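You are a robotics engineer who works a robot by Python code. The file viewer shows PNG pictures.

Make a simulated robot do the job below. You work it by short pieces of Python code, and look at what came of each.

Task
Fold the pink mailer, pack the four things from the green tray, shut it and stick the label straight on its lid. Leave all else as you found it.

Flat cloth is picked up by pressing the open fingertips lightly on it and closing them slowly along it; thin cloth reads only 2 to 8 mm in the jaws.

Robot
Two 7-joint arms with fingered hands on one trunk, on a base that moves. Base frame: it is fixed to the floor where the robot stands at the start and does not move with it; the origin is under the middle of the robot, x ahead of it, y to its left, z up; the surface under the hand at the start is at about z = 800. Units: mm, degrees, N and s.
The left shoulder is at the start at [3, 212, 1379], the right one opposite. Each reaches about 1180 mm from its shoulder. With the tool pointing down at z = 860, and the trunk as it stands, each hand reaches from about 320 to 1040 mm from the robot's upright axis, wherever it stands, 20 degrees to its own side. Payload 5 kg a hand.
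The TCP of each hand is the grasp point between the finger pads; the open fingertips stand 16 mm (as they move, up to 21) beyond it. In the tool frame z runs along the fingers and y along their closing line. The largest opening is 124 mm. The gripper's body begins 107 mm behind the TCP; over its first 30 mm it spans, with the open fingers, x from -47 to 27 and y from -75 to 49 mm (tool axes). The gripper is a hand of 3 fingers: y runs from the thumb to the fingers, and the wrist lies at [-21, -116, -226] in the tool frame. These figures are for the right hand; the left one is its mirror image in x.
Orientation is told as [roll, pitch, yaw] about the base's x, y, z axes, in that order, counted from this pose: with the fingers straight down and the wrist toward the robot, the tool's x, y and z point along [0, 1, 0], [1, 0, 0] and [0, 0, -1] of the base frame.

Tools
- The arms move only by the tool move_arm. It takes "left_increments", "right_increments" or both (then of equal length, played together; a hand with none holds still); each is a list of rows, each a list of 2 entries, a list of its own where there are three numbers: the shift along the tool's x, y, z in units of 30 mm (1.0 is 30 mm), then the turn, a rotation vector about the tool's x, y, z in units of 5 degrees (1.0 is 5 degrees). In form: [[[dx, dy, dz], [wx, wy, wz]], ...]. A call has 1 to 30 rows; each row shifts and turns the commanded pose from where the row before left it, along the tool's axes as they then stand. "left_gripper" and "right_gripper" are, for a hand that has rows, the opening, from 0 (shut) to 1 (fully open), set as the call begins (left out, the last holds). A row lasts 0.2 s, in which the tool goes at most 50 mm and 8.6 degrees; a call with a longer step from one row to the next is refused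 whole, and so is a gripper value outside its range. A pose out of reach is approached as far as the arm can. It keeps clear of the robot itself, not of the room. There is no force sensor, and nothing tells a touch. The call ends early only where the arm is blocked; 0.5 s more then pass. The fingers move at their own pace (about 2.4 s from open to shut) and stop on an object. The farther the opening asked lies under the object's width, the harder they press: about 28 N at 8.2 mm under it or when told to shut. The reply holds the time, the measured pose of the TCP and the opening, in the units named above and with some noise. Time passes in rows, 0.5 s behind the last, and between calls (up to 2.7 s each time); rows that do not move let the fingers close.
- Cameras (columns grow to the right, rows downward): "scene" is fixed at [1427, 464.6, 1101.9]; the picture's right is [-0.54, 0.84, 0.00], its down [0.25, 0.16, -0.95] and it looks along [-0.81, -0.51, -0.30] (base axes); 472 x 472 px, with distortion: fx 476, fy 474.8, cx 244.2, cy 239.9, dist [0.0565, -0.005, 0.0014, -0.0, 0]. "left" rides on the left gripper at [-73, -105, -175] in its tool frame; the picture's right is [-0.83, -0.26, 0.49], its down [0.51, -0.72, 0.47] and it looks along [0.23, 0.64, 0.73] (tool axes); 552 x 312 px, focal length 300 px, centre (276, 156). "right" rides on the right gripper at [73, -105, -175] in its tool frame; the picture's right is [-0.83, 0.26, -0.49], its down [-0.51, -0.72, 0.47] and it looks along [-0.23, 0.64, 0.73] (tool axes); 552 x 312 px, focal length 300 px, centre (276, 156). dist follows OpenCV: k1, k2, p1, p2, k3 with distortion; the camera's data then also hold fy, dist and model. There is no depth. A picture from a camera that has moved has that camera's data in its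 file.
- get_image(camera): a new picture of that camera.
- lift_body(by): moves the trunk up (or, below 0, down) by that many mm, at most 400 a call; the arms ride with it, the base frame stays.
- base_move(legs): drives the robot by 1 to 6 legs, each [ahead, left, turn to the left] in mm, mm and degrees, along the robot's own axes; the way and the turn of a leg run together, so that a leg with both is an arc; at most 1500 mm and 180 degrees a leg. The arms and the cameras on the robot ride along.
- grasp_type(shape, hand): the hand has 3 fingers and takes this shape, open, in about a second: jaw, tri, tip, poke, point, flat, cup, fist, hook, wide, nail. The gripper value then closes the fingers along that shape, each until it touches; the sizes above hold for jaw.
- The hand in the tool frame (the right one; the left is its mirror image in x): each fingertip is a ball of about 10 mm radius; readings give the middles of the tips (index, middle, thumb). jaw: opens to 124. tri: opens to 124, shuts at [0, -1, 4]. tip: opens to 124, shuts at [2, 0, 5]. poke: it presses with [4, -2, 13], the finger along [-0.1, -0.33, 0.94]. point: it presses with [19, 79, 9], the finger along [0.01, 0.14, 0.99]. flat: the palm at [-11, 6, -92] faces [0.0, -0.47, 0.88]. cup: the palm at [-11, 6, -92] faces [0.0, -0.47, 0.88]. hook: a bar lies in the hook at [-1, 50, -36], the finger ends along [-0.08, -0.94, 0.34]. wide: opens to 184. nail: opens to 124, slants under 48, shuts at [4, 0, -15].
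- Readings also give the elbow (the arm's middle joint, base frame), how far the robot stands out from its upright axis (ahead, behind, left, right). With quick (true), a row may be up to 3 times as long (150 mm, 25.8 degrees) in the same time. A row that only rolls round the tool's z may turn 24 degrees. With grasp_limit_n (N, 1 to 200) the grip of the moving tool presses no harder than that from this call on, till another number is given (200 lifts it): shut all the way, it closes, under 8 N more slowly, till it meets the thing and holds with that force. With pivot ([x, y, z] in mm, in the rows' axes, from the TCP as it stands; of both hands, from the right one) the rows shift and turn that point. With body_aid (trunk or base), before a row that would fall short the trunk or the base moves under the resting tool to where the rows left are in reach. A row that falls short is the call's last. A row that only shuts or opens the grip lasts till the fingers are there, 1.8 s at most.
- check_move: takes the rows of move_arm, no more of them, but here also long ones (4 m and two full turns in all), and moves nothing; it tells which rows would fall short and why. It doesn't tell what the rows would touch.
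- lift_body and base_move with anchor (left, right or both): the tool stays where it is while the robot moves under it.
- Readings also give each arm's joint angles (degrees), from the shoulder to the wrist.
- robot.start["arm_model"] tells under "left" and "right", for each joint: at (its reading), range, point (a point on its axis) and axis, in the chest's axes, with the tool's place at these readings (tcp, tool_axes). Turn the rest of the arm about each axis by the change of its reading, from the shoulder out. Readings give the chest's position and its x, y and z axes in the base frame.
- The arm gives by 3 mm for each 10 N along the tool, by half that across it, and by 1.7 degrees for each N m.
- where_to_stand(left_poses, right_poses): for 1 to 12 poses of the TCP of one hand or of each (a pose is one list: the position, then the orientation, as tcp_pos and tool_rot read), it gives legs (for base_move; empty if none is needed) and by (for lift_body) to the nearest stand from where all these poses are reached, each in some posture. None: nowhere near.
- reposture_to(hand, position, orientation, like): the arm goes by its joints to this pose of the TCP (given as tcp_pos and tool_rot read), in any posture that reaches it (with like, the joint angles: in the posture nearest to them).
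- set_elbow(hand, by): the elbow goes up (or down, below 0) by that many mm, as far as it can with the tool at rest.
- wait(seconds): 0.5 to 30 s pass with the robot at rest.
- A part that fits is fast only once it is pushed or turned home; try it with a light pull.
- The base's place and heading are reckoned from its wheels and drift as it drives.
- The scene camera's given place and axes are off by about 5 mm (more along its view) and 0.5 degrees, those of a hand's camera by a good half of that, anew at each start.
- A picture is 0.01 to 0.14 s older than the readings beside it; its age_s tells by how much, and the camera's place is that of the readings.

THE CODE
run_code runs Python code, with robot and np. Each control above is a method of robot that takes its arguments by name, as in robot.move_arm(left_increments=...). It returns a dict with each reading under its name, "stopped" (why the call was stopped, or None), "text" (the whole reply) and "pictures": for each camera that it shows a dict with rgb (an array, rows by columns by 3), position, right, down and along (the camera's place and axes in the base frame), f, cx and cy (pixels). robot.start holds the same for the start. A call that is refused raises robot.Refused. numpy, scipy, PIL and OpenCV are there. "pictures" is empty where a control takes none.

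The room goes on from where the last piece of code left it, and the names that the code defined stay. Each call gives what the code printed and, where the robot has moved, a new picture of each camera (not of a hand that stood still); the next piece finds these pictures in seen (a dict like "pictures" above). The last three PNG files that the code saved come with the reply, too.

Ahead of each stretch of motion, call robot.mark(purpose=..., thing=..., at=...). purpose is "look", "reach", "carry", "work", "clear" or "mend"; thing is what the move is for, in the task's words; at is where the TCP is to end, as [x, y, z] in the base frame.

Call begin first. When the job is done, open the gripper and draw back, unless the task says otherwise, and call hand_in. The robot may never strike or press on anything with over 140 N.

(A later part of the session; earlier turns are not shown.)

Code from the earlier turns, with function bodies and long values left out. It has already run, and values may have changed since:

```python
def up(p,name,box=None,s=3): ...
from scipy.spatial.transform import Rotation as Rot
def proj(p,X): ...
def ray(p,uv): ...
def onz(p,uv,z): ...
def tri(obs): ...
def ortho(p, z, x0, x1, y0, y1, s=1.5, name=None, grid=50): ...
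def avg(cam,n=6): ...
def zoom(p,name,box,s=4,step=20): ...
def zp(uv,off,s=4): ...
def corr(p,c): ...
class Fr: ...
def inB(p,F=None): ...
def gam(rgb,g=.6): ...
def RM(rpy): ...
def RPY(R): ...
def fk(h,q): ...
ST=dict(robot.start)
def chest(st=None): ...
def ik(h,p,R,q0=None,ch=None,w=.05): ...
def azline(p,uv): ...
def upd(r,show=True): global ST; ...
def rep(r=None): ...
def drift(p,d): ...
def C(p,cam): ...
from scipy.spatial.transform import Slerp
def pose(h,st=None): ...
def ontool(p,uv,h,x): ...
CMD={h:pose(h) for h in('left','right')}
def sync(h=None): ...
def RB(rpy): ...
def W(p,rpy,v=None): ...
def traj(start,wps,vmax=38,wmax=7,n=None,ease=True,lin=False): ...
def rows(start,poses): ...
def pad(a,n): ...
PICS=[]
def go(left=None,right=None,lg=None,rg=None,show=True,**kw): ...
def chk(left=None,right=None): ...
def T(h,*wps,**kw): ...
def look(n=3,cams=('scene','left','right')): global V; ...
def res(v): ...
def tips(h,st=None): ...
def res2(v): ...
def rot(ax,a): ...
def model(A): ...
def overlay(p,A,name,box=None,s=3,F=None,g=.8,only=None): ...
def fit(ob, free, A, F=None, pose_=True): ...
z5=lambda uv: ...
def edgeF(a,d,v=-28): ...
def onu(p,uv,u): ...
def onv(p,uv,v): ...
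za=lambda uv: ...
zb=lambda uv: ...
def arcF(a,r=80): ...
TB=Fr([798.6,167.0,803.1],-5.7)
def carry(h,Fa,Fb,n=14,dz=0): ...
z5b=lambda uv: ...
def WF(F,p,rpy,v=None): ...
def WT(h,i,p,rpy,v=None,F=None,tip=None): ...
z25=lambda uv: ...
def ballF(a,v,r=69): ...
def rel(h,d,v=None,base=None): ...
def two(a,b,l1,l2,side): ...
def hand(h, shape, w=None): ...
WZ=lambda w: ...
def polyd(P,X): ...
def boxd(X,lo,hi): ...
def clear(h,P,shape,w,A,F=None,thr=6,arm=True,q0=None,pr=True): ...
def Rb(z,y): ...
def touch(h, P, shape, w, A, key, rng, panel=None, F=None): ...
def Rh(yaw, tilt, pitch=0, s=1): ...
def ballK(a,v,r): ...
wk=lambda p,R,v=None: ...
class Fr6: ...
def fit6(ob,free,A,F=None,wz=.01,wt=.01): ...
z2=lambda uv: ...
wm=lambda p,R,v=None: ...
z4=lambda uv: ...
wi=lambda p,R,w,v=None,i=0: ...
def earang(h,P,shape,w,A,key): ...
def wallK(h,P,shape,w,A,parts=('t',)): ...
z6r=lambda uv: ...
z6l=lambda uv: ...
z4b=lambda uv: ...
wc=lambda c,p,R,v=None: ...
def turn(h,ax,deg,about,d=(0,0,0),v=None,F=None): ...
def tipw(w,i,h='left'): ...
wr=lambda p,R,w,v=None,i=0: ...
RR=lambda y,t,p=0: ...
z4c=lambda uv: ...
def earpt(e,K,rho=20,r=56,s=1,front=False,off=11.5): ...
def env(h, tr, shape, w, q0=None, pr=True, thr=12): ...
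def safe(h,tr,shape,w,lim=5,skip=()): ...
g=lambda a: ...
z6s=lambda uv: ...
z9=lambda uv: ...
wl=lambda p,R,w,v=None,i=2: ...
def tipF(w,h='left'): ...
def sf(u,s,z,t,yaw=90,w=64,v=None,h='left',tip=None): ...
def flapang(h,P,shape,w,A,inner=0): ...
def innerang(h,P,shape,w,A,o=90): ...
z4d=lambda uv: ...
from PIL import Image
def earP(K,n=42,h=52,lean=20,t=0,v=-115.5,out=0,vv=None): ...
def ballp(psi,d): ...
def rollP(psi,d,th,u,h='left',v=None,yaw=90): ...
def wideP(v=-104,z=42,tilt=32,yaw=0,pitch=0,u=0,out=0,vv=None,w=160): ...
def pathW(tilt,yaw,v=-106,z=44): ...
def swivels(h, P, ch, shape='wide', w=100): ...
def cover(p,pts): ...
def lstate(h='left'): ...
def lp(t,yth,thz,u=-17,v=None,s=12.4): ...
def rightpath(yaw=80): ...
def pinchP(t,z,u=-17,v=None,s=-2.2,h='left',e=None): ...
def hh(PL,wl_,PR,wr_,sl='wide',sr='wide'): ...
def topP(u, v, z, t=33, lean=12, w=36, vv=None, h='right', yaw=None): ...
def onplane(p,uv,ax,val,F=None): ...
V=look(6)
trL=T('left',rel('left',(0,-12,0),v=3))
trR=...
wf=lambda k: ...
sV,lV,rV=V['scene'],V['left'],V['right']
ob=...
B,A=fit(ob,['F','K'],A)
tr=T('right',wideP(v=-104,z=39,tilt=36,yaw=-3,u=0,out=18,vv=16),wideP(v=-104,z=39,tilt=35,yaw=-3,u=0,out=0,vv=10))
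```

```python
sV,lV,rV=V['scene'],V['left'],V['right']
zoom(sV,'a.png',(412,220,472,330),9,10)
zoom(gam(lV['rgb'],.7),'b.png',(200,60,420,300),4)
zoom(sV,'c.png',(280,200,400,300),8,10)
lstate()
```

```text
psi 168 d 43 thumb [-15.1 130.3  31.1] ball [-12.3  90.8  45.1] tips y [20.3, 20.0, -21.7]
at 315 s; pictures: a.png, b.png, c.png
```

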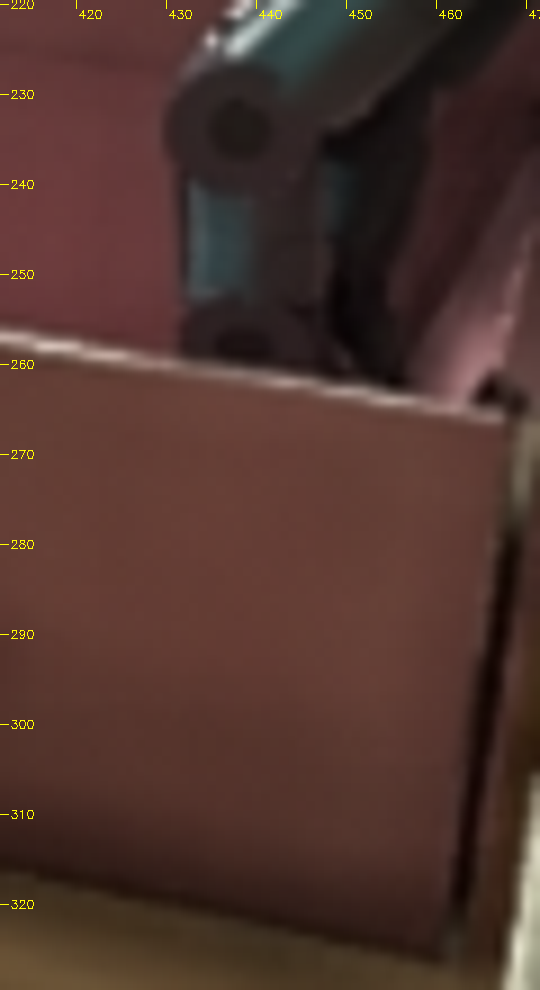

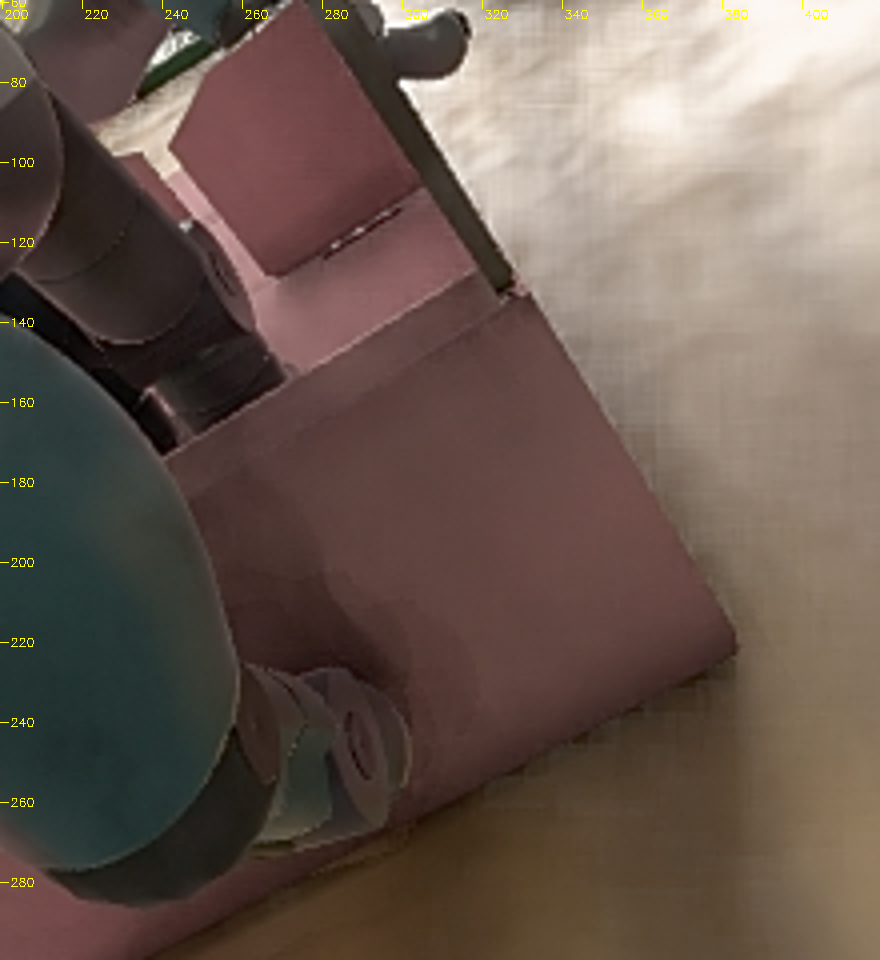

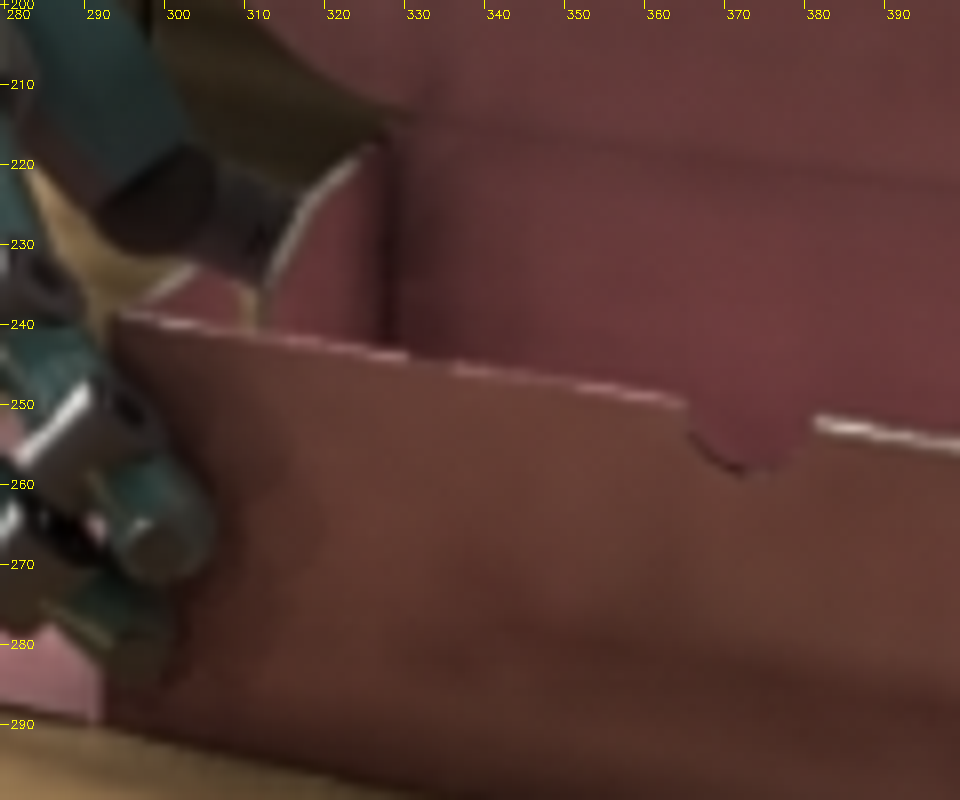

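```python
ob=[(sV,'F',(159.5,-114.5),(294,238.5)),(sV,'F',(78,-114.5),(292.3,289.5)),(sV,'F',(78,114.5),(460.5,325.5)),(sV,'F',(159.5,114.5),(467.5,265.3)),(sV,'F',(148,0),(372.5,258)),
    (lV,'K',(-161,114.5),(330,131)),(sV,'K',(-161,-114.5),(329,214)),(lV,'base',(-77.5,118.8),(384,221))]
B,A=fit(ob,['F','K'],A)
lstate(); print(B.l(tips('right')))
overlay(lV,dict(A,iL=168),'b.png',(200,60,420,300),4)
```

```text
fit [745.1 283.  803.1] 5.11 {'F': 92.6, 'K': 89.9} res [ 0.6  0.3 -0.4  1.2 -2.  -0.1  0.1  0.   0.4  1.  -0.1 -0.4 -1.3  0.2  1.1  1.3]
psi 162 d 45 thumb [-15.4 126.1  31.1] ball [-13.1  86.6  45.1] tips y [20.3, 20.0, -21.7]
[[  90.4 -100.8   47.4]
 [  84.5 -109.2   25.8]
 [ -96.2 -113.5   40.7]]
at 315 s; pictures: b.png
```

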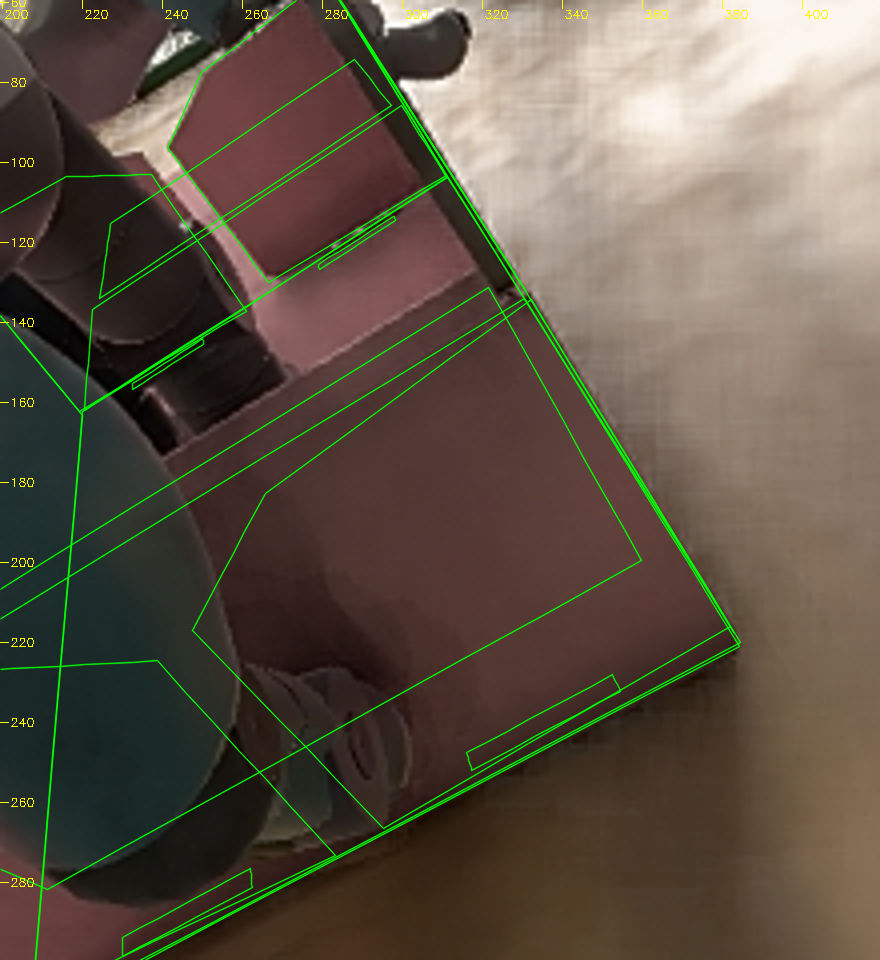

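```python
V0=dict(V)
tr=T('left',pinchP(20,34,u=-14,s=-4.9),n=4)
print(np.round(B.l(CMD['left'][0]),1),np.round(B.l(tr[-1][0]),1))
clear('left',tr[-1],'wide',8,dict(A,iL=180,oL=90),thr=8)
robot.mark(purpose='work',thing='pink mailer: left inner wall',at=list(map(float,tr[-1][0])))
r=go(pad(tr,14),None,lg=0.0,grasp_limit_n=200)
lstate()
look(3)
zoom(V['scene'],'a.png',(412,220,472,330),9,10)
zoom(gam(V['left']['rgb'],.7),'b.png',(200,60,420,300),4)
```

```text
[-13.  106.3  40.5] [-12.5 114.4  35.4]
eLF:m3 5,t3 8 | eLR:i3 7,t3 -4 | oL:i3 6,m3 6,t3 -3 | iL:i3 -0,m3 -0,t3 3    q [36, 29, -43, 87, 89, -58, -63] e 0.0 elbTB [-508, 606, 219]
t 317.5 stopped None
left B [-12.8 114.9  38.6] rpy [ -0.1 -20.2 -89.9] w 13.8 elb [-343.9  575.   218.4] err [-0.3  0.5  3.2]
right B [ -1.9 -98.9  33.7] rpy [54.6  0.   2.8] w 167.6 elb [-488.3 -431.1  341.1] err [ 0.7 -1.3  0. ]
psi 183 d 42 thumb [-12.7 125.5  32.6] ball [ -9.5 102.   40.6] tips y [13.1, 12.6, -12.0]
at 318 s; pictures: scene, left, a.png, b.png
```

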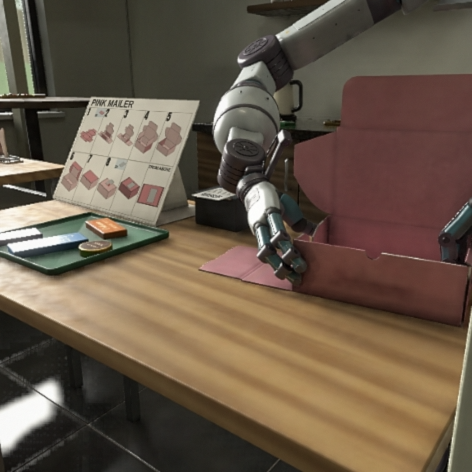

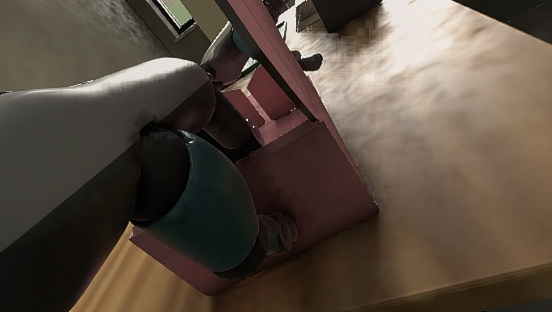

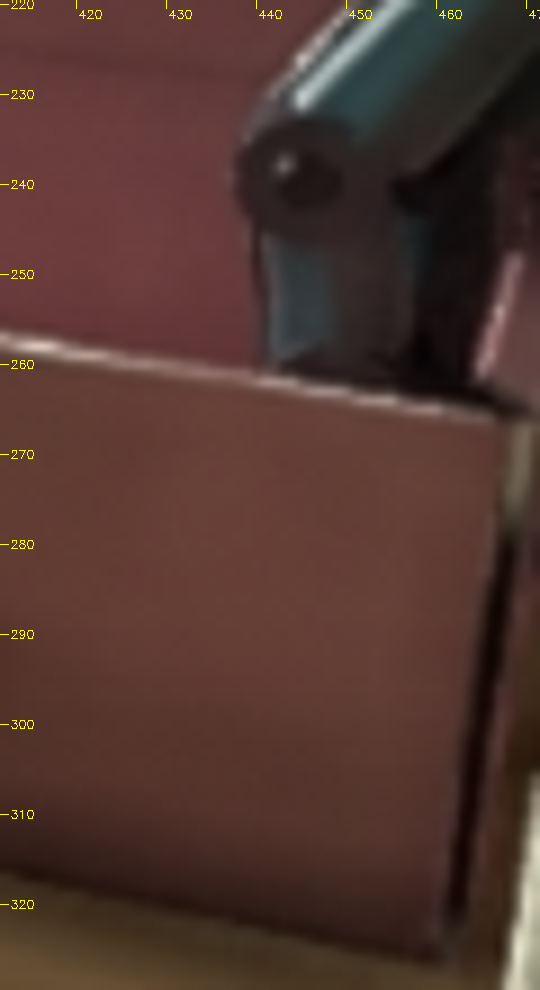

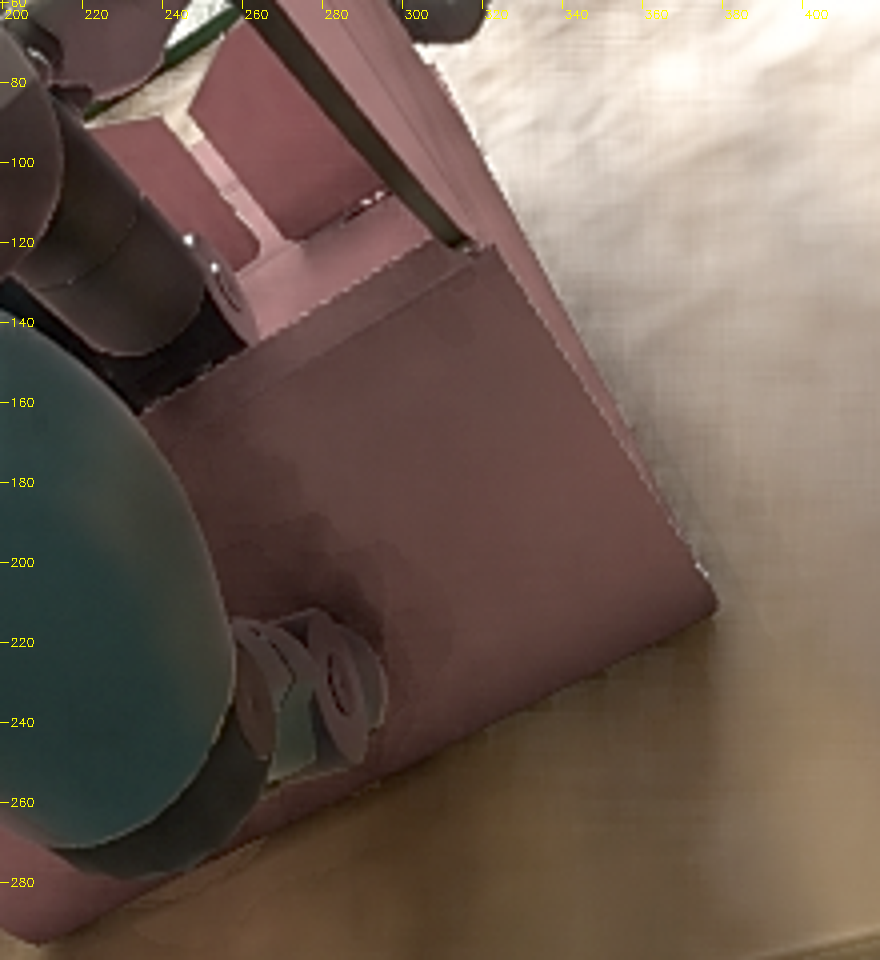

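```python
V1=dict(V)
tr=T('left',pinchP(20,34,u=-14,s=-4.9),pinchP(12,26,u=-14,s=-4.9),pinchP(4,19,u=-14,s=-4.9),n=9)
r=go(pad(tr,11),None)
lstate()
look(3)
zoom(V['scene'],'a.png',(412,220,472,330),9,10)
zoom(gam(V['left']['rgb'],.7),'b.png',(160,40,420,300),3.6)
```

```text
t 319.9 stopped None
left B [-14.  114.5  35.7] rpy [  0.3  -4.7 -89.5] w 13.0 elb [-307.   560.1  240.8] err [-1.5  1.  15. ]
right B [ -3.9 -99.5  34.1] rpy [54.5  0.   2.7] w 167.4 elb [-487.  -432.1  341.9] err [-1.3 -1.9  0.4]
psi 183 d 49 thumb [-13.9 125.   33.4] ball [-10.6 102.   34.1] tips y [12.1, 12.6, -10.6]
at 320 s; pictures: scene, left, a.png, b.png
```

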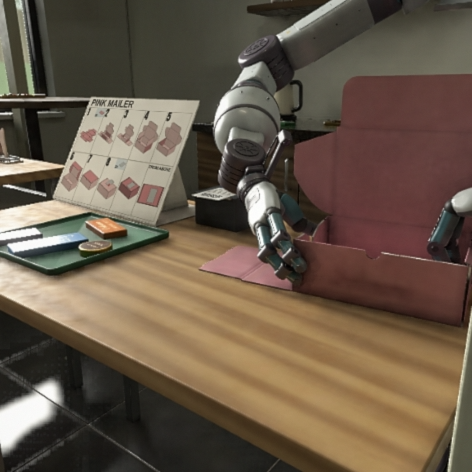

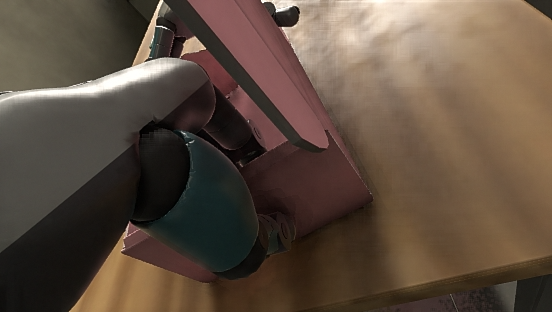

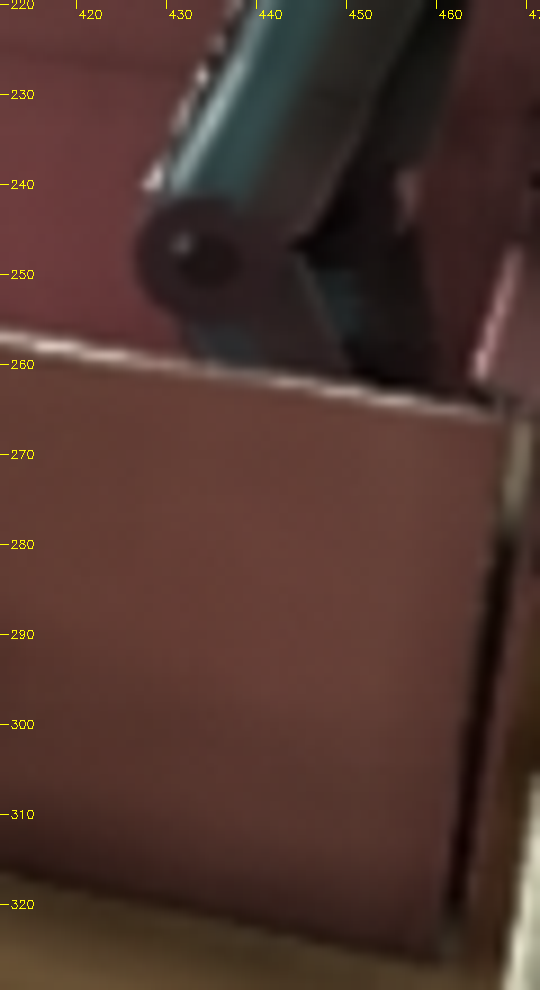

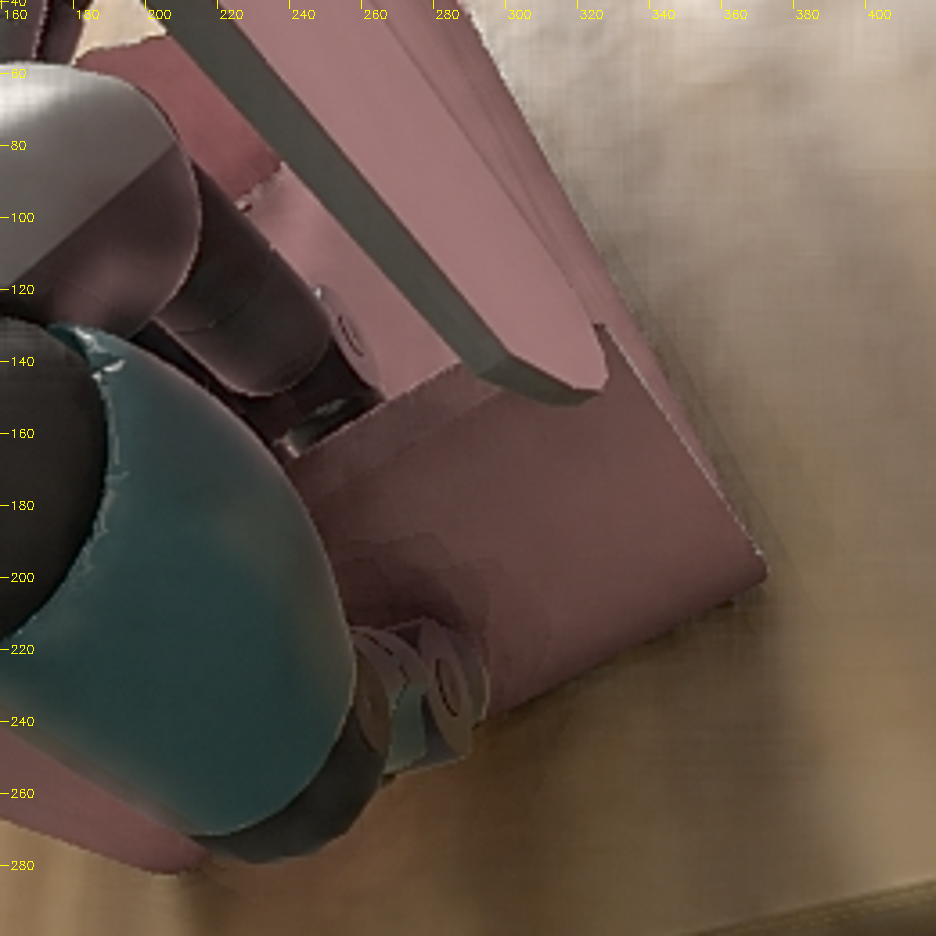

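```python
print(ST['text'])
print(len(PICS))
def stack(ims,name,box,s):
    out=[]
    for p in ims:
        zoom(p,'_t.png',box,s,5); out.append(np.array(Image.open('_t.png')))
    Image.fromarray(np.hstack(out)).save(name)
look(8,('scene',)); V2=dict(V)
stack([gam(V0['scene']['rgb'],.7),gam(V1['scene']['rgb'],.7),gam(V2['scene']['rgb'],.7)],'a.png',(452,238,472,282),20)
for X in [(77.5,118.85,83),(77.5,116.15,83),(74,109.65,83.5),(74,109.65,86.5),(74,111,86.5),(78,114.5,80.2),(-74,109.65,83.5)]: print(X,proj(V2['scene'],B.w(np.array(X)+[0,-2,0])))
```

```text
time: 319.9
left_tcp_pos: [721.0, 395.8, 838.8]
left_tool_rot: [0.3, -4.7, -84.4]
left_grip_width: 13.0
left_shape: wide
left_fingertips: [[-8.1, 12.1, 3.4], [14.5, 12.6, 1.9], [0.1, -10.6, 1.4]]
left_joint angles: [42.7, 28.9, -50.8, 90.1, 74.2, -63.4, -47.2]
left_elbow: [389.5, 813.5, 1043.9]
right_tcp_pos: [750.1, 183.5, 837.2]
right_tool_rot: [54.5, 0.0, 7.8]
right_grip_width: 167.4
right_shape: wide
right_fingertips: [[8.0, 94.3, -12.5], [-15.1, 87.7, -5.9], [-0.6, -93.4, -11.8]]
right_joint angles: [42.2, 54.9, -65.5, 84.1, 138.1, -24.4, -20.8]
right_elbow: [298.5, -190.7, 1145.0]
left joints allow a turn about the tool's z of: [150.0, -180.0]
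trunk travel left (down, up): [-564.0, -1.0]
robot x, y, heading: [113.4, 399.1, -0.0]
stands out: [753.0, 260.0, 516.0, 672.0]
chest position: [92.0, 399.0, 1381.0]
chest axes: [[0.994, -0.0049, -0.1095], [0.0049, 1.0, -0.0004], [0.1095, -0.0002, 0.994]]
124
(77.5, 118.85, 83) [469.7 265.3]
(77.5, 116.15, 83) [467.3 264.9]
(74, 109.65, 83.5) [461.7 262.7]
(74, 109.65, 86.5) [462.  260.5]
(74, 111, 86.5) [463.2 260.7]
(78, 114.5, 80.2) [465.4 266.9]
(-74, 109.65, 83.5) [470.  232.1]
at 320 s; pictures: _t.png, a.png
```

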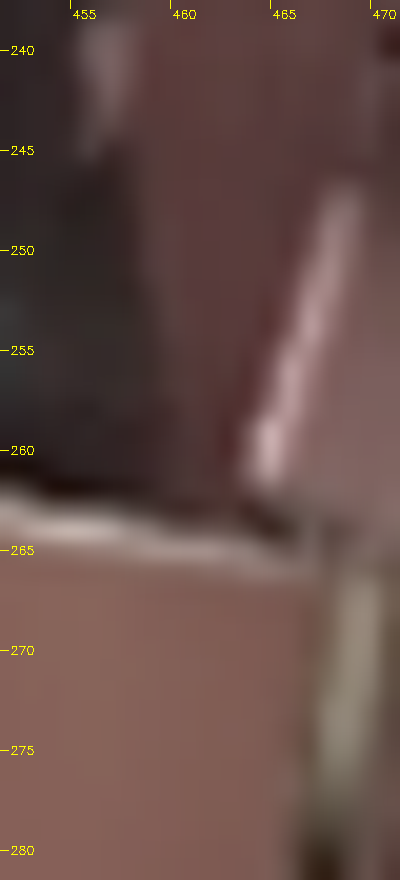

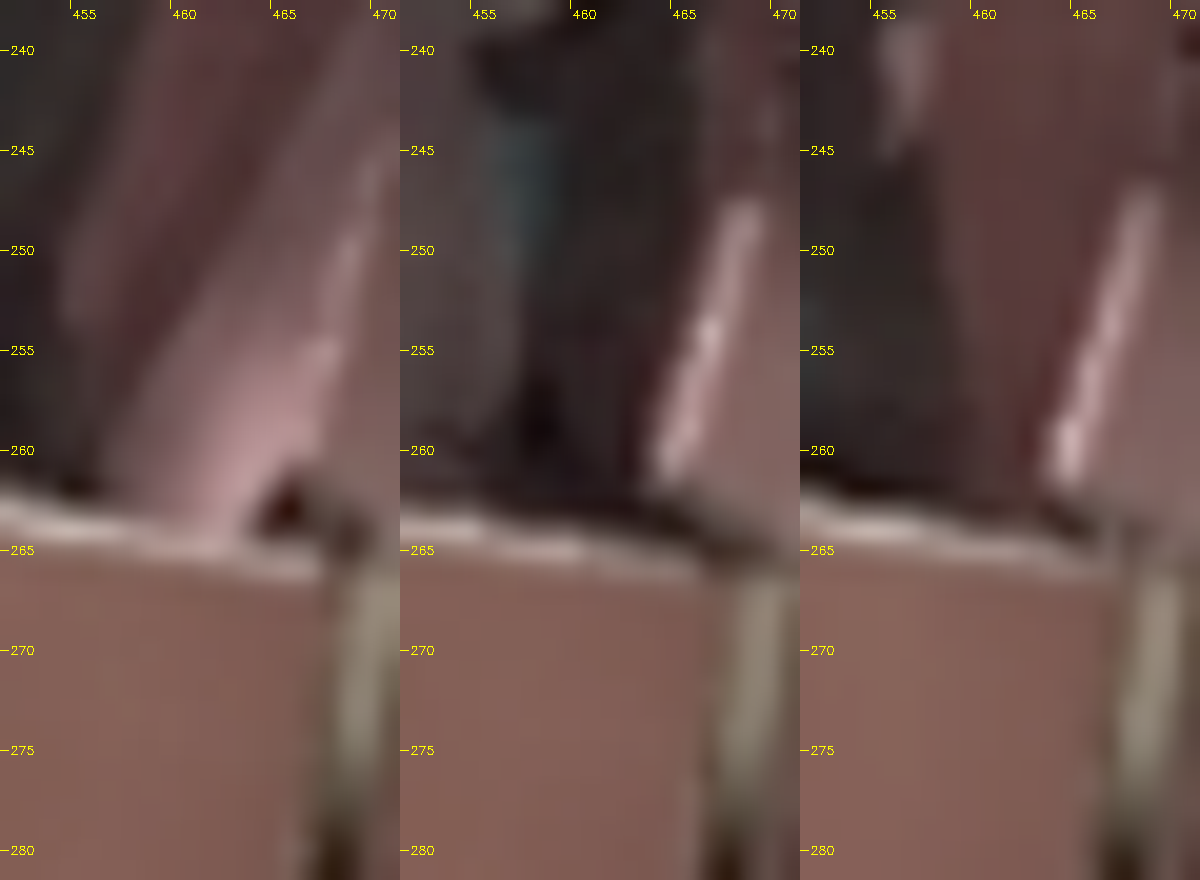

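```python
r=go([CMD['left']]*6,None,lg=0.0,grasp_limit_n=13)
lstate(); print(ST['left_fingertips'])
look(6,('scene','left')); V3=dict(V)
stack([gam(V1['scene']['rgb'],.7),gam(V2['scene']['rgb'],.7),gam(V3['scene']['rgb'],.7)],'a.png',(452,238,472,282),20)
zoom(gam(V['left']['rgb'],.7),'b.png',(160,40,420,300),3.6)
```

```text
t 321.6 stopped None
left B [-12.7 114.   29.6] rpy [  0.3  -4.6 -89.7] w 16.4 elb [-305.9  562.8  241.9] err [-0.2  0.5  8.9]
right B [ -3.2 -99.2  34.9] rpy [54.5 -0.1  2.7] w 167.5 elb [-485.4 -428.5  344.2] err [-0.6 -1.6  1.2]
psi 180 d 56 thumb [-12.6 124.5  27.4] ball [-9.2 99.9 27.6] tips y [12.9, 14.9, -10.6]
[[-8.3, 12.9, 3.4], [15.2, 14.9, 2.9], [0.1, -10.6, 1.4]]
at 322 s; pictures: scene, left, _t.png, a.png, b.png
```

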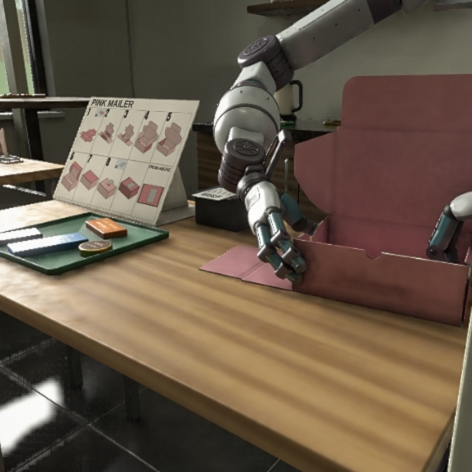

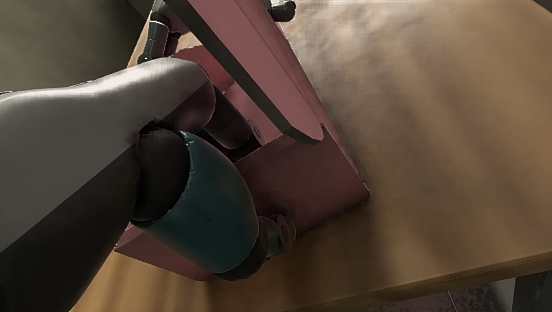

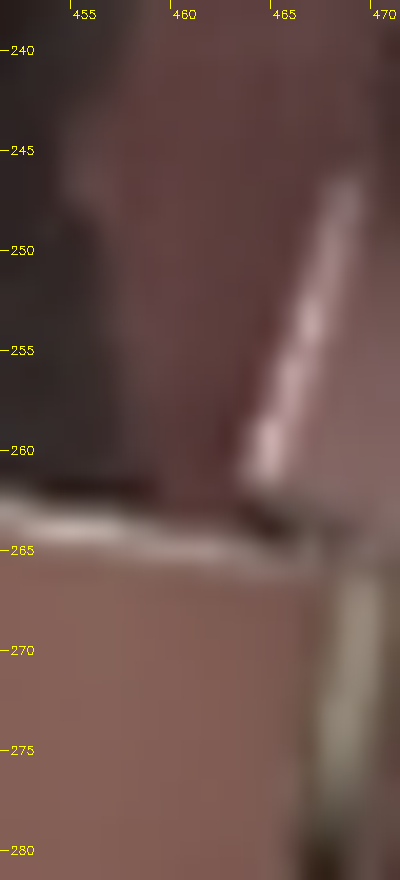

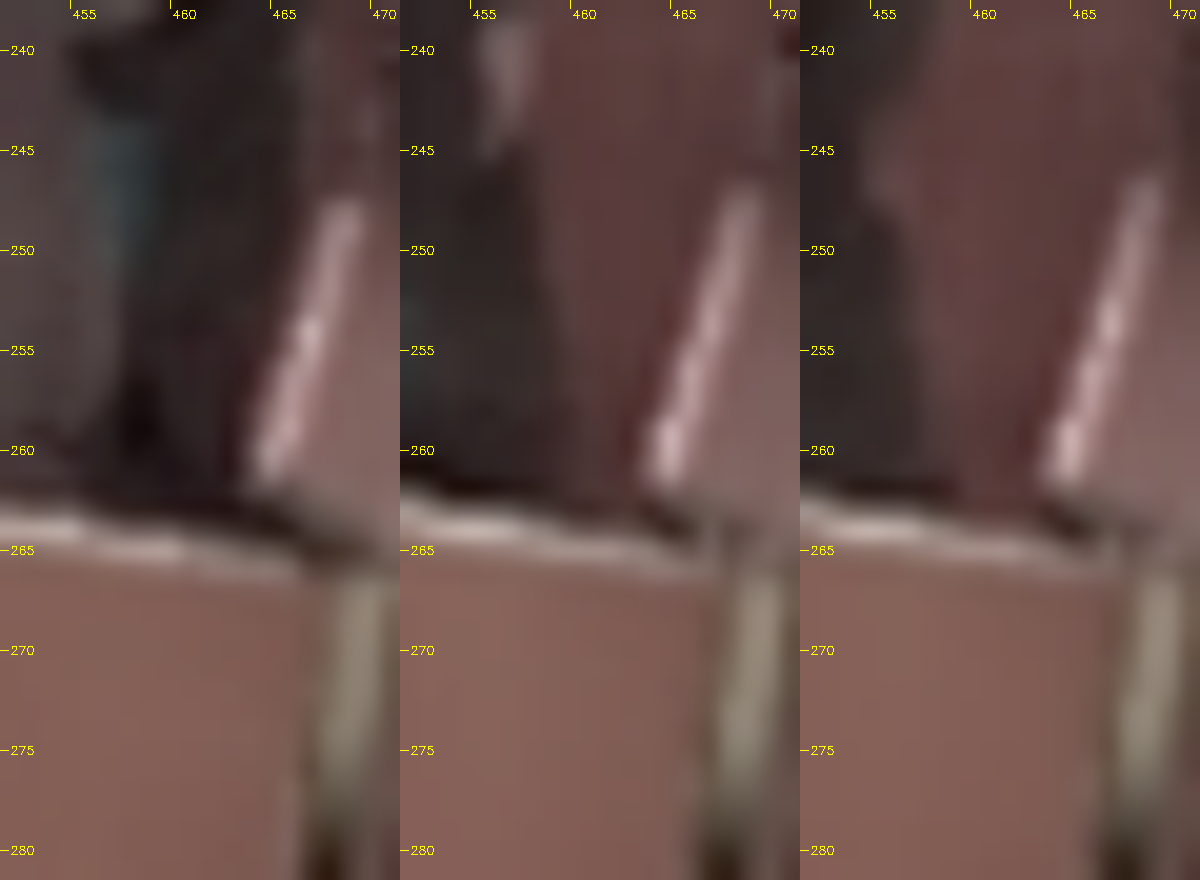

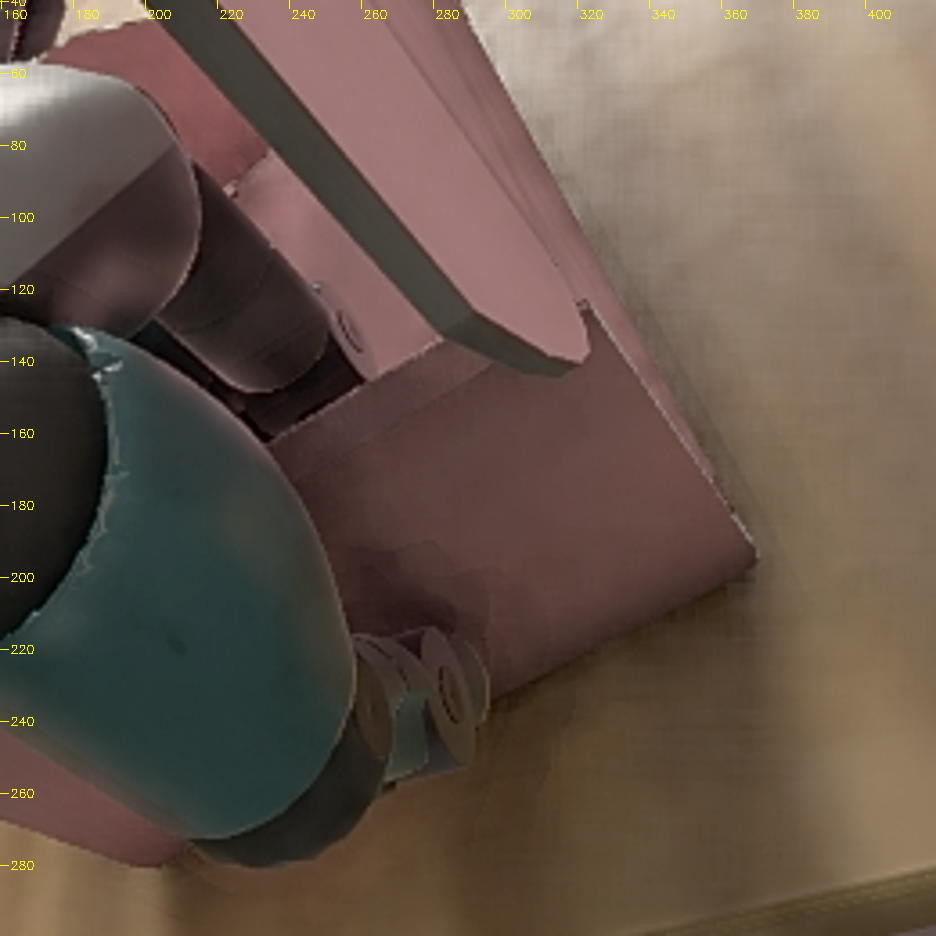

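```python
nm,c,r_=hand('right','wide',20)
import collections
for n in dict.fromkeys(nm):
    idx=[i for i,a in enumerate(nm) if a==n]; print(n,len(idx),np.round(c[idx[0]]),np.round(c[idx[-1]]),r_[idx[0]])
for tl,ul in((4,-14),(20,-14),(20,-40)):
    PL=pinchP(tl,26,u=ul,s=-4.9)
    for u in(45,58):
        for t in(12,22):
            print(tl,ul,'u',u,'t',t,[ (ln,hh(PL,6,topP(u,110.5,92,t=t,lean=ln,w=20),20)[0]) for ln in(0,6,12,18,24)])
```

```text
i1 7 [  13.   31. -100.] [ 10.  55. -42.] 12.0
i2 4 [ 10.  55. -42.] [  8.  36. -12.] 11.5
i3 2 [  8.  36. -12.] [ 8. 20.  4.] 9.5
m1 7 [ -22.   31. -102.] [-18.  53. -43.] 12.0
m2 4 [-18.  53. -43.] [-16.  36. -12.] 11.5
m3 2 [-16.  36. -12.] [-16.  20.   4.] 9.5
t1 7 [   5.  -52. -121.] [  2. -50. -59.] 18.0
t2 5 [  2. -50. -59.] [  0. -27. -23.] 12.5
t3 3 [  0. -27. -23.] [  0. -21.   4.] 11.3
palm 31 [   8.   25. -108.] [ -14.  -60. -160.] 19.0
flange 3 [ -21.  -78. -176.] [ -21.  -95. -198.] 38.0
wrist 2 [ -21. -116. -226.] [ -21. -116. -227.] 65.0
cam 10 [  78. -115. -188.] [  73. -110. -185.] 22.0
4 -14 u 45 t 12 [(0, -15), (6, -9), (12, -2), (18, 3), (24, 8)]
4 -14 u 45 t 22 [(0, -14), (6, -8), (12, -2), (18, 3), (24, 6)]
4 -14 u 58 t 12 [(0, -2), (6, 4), (12, 11), (18, 16), (24, 20)]
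4 -14 u 58 t 22 [(0, -1), (6, 5), (12, 11), (18, 15), (24, 19)]
20 -14 u 45 t 12 [(0, -13), (6, -8), (12, -4), (18, 0), (24, 3)]
20 -14 u 45 t 22 [(0, -13), (6, -8), (12, -3), (18, 1), (24, 4)]
20 -14 u 58 t 12 [(0, -1), (6, 5), (12, 9), (18, 12), (24, 16)]
20 -14 u 58 t 22 [(0, 0), (6, 5), (12, 9), (18, 13), (24, 16)]
20 -40 u 45 t 12 [(0, 12), (6, 18), (12, 22), (18, 25), (24, 28)]
20 -40 u 45 t 22 [(0, 13), (6, 18), (12, 22), (18, 25), (24, 28)]
20 -40 u 58 t 12 [(0, 25), (6, 31), (12, 34), (18, 38), (24, 40)]
20 -40 u 58 t 22 [(0, 26), (6, 31), (12, 35), (18, 38), (24, 40)]
at 322 s; pictures: none, as the robot has not moved
```

```python
A['iL']=180; A['oL']=90
Pout=wideP(v=-108,z=39,tilt=39,yaw=-3,u=-2,out=42,vv=22)
tr1=[CMD['right']]*2+T('right',wideP(v=-108,z=39,tilt=36,yaw=-3,u=-2,out=18,vv=14),Pout)
def mid(P,Q,f,pos):
    Rm=Slerp([0,1],Rot.from_matrix([P[1],Q[1]]))(f).as_matrix(); return (B.w(pos),Rm,None)
Ph=topP(58,110,104,t=18,lean=8,w=20,vv=12)
tr2=traj(Pout[:2],[mid(Pout,Ph,.25,(25,-172,125)),mid(Pout,Ph,.55,(55,-90,152)),mid(Pout,Ph,.85,(70,30,150)),topP(64,100,122,t=18,lean=10,w=20,vv=30),Ph])
print(len(tr1),len(tr2))
wf=lambda k:max(20,184-(k+.5)*0.2*60)
safe('right',tr1,'wide',184); safe('right',tr2,'wide',wf)
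q=None; PLm=pose('left')
for k,b in enumerate(tr2):
    print(k,round(wf(k)),np.round(B.l(b[0])),hh(PLm,6,b,wf(k))[0],end=' ')
    q=clear('right',b,'wide',wf(k),A,thr=8,q0=q)
```

```text
6 16
right {'printer': (30, 'wrist', 1), 'label': (23, 'wrist', 0), 'card': (39, 'forearm', 5)} q [47, 59, -69, 86, 134, -24, -16]
right {'card': (25, 'forearm', 2)} q [63, 30, -69, 69, 118, -65, -72]
0 178 [   4. -143.   72.] 212     q [47, 59, -67, 85, 135, -28, -20] e 0.0 elbTB [-459, -422, 375]
1 166 [  12. -161.   96.] 220     q [48, 59, -64, 82, 136, -36, -26] e 0.0 elbTB [-453, -420, 380]
2 154 [  19. -170.  115.] 222     q [50, 58, -62, 79, 136, -42, -31] e 0.0 elbTB [-443, -415, 382]
3 142 [  27. -172.  127.] 218     q [51, 56, -62, 77, 136, -47, -36] e 0.0 elbTB [-430, -406, 382]
4 130 [  35. -160.  137.] 202     q [53, 54, -61, 75, 134, -51, -40] e 0.0 elbTB [-415, -394, 380]
5 118 [  44. -136.  146.] 177     q [56, 51, -62, 74, 133, -54, -44] e 0.0 elbTB [-397, -378, 378]
6 106 [  51. -108.  151.] 150     q [57, 49, -62, 73, 131, -57, -47] e 0.0 elbTB [-380, -360, 376]
7 94 [ 56. -81. 152.] 125     q [59, 46, -63, 73, 129, -59, -51] e 0.0 elbTB [-364, -342, 373]
8 82 [ 61. -51. 152.] 98     q [60, 43, -64, 72, 127, -61, -54] e 0.0 elbTB [-348, -323, 371]
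9 70 [ 65. -18. 151.] 72     q [62, 40, -65, 71, 125, -62, -58] e 0.0 elbTB [-333, -300, 369]
10 58 [ 68.  13. 151.] 50     q [63, 37, -66, 70, 123, -64, -61] e 0.0 elbTB [-318, -277, 368]
11 46 [ 70.  42. 147.] 33     q [64, 34, -67, 69, 121, -66, -64] e 0.0 elbTB [-304, -254, 368]
12 34 [ 64.  70. 130.] 16     q [65, 31, -68, 68, 120, -67, -68] e 0.0 elbTB [-296, -232, 362]
13 22 [ 59.  83. 116.] 10     q [64, 30, -69, 68, 119, -68, -71] e 0.0 elbTB [-294, -221, 358]
14 20 [ 55.  89. 106.] 8     q [63, 30, -69, 69, 118, -66, -72] e 0.0 elbTB [-297, -221, 352]
15 20 [ 54.  90. 102.] 7 iL:m3 8    q [63, 30, -69, 69, 118, -65, -72] e 0.0 elbTB [-299, -222, 350]
at 322 s; pictures: none, as the robot has not moved
```

```python
robot.mark(purpose='reach',thing='pink mailer: top of the left wall',at=list(map(float,tr2[-1][0])))
r=go(T('left',pinchP(4,23,u=-14,s=-4.9),n=3),None,lg=0.0,grasp_limit_n=20,show=False)
r=go(None,tr1,rg=1.0,grasp_limit_n=200,show=False)
r=go(None,tr2,rg=20/184)
lstate(); print(ST['left_fingertips']); print(B.l(tips('right')))
look(6); V4=dict(V)
zoom(gam(V['scene']['rgb'],.7),'a.png',(402,210,472,290),12,5)
zoom(gam(V['right']['rgb'],.9),'c.png',(80,140,340,312),4)
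```

```text
t 328.9 stopped None
left B [-13.4 113.9  30.3] rpy [  0.2  -4.7 -89.7] w 13.0 elb [-306.1  562.7  240.5] err [-0.9  0.3  5.6]
right B [ 54.   89.6 102.7] rpy [  8.5 -17.6  87.6] w 20.5 elb [-289.8 -280.4  347.6] err [-0.2 -0.7  0.6]
psi 181 d 55 thumb [-13.3 124.3  27. ] ball [ -9.8 100.5  28.2] tips y [12.1, 14.3, -10.7]
[[-8.4, 12.1, 4.1], [15.4, 14.3, 2.4], [0.2, -10.7, 2.4]]
[[ 46.9 110.3 105.7]
 [ 70.1 109.  100.9]
 [ 52.   70.9  92.8]]
at 329 s; pictures: scene, right, left, a.png, c.png
```

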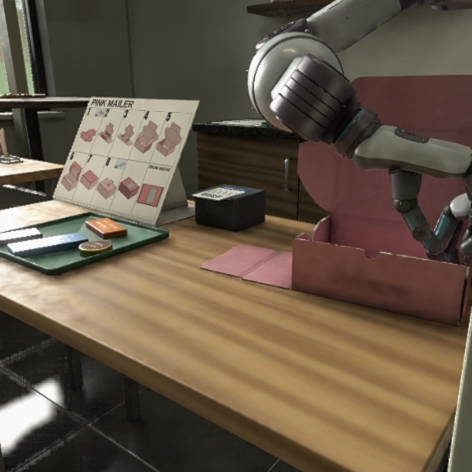

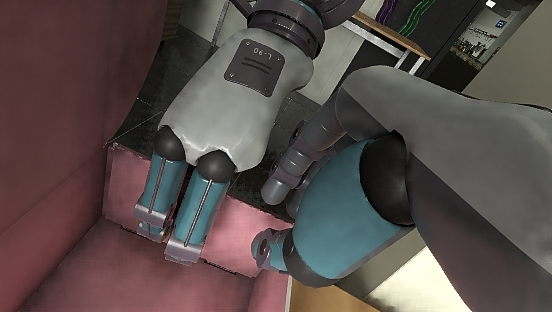

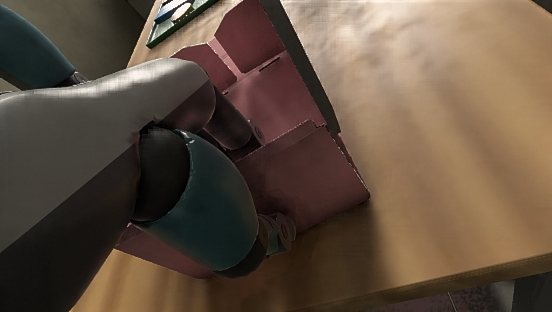

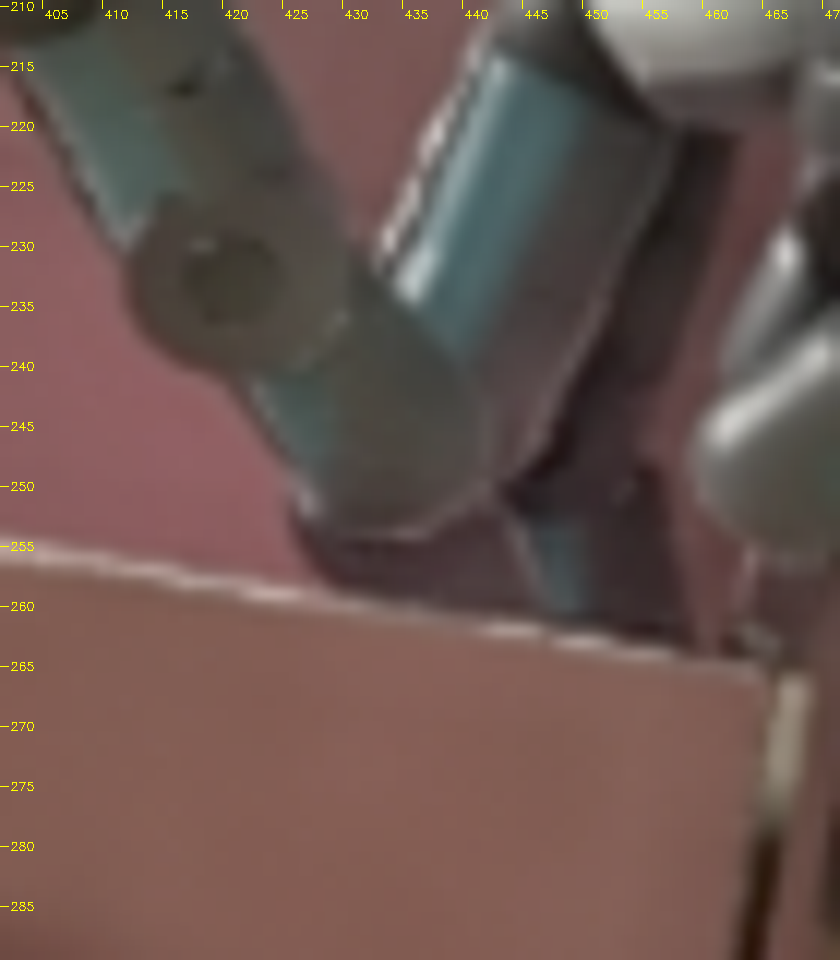

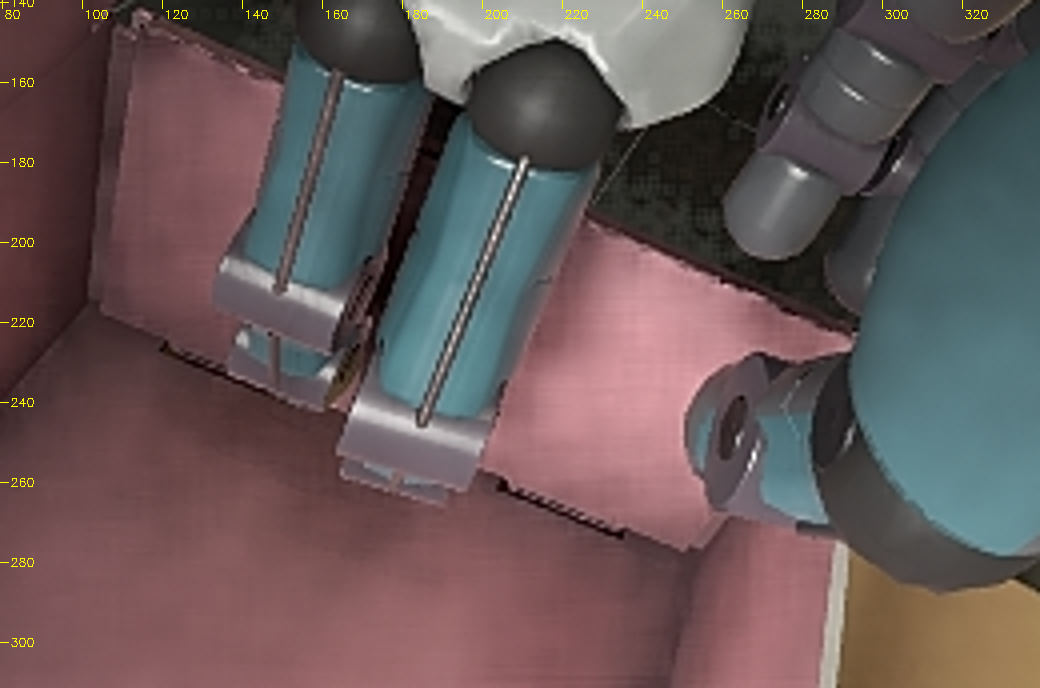

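```python
look(16,('right',)); rV=V['right']
zoom(gam(rV['rgb'],.8),'a.png',(195,245,260,285),16,5)
zoom(gam(rV['rgb'],.7),'b.png',(98,205,150,245),16,5)
print(B.l(rV['position']))
for uv in[(204,261.5),(235,273.5),(204.5,259.5),(235.5,271.5),(251,277),(120,226.5),(104,217)]: print(uv,np.round(onplane(rV,uv,2,0),1))
for X in [(25,108.4,0),(55,108.4,0),(25,113.9,0),(55,113.9,0),(25,109.65,0),(25,109.65,3)]: print(X,proj(rV,B.w(X)))
```

```text
[  2.  -64.2 246.5]
(204, 261.5) [ 24.  106.6   0. ]
(235, 273.5) [ 55.1 106.3   0. ]
(204.5, 259.5) [ 23.8 108.8   0. ]
(235.5, 271.5) [ 55.1 108.5   0. ]
(251, 277) [ 71.1 108.8   0. ]
(120, 226.5) [-56.9 109.8   0. ]
(104, 217) [-73.3 113.1   0. ]
(25, 108.4, 0) [205.6 260.3]
(55, 108.4, 0) [235.4 271.5]
(25, 113.9, 0) [207.4 255.5]
(55, 113.9, 0) [236.6 266.6]
(25, 109.65, 0) [206.  259.2]
(25, 109.65, 3) [207.  257.4]
at 329 s; pictures: a.png, b.png
```

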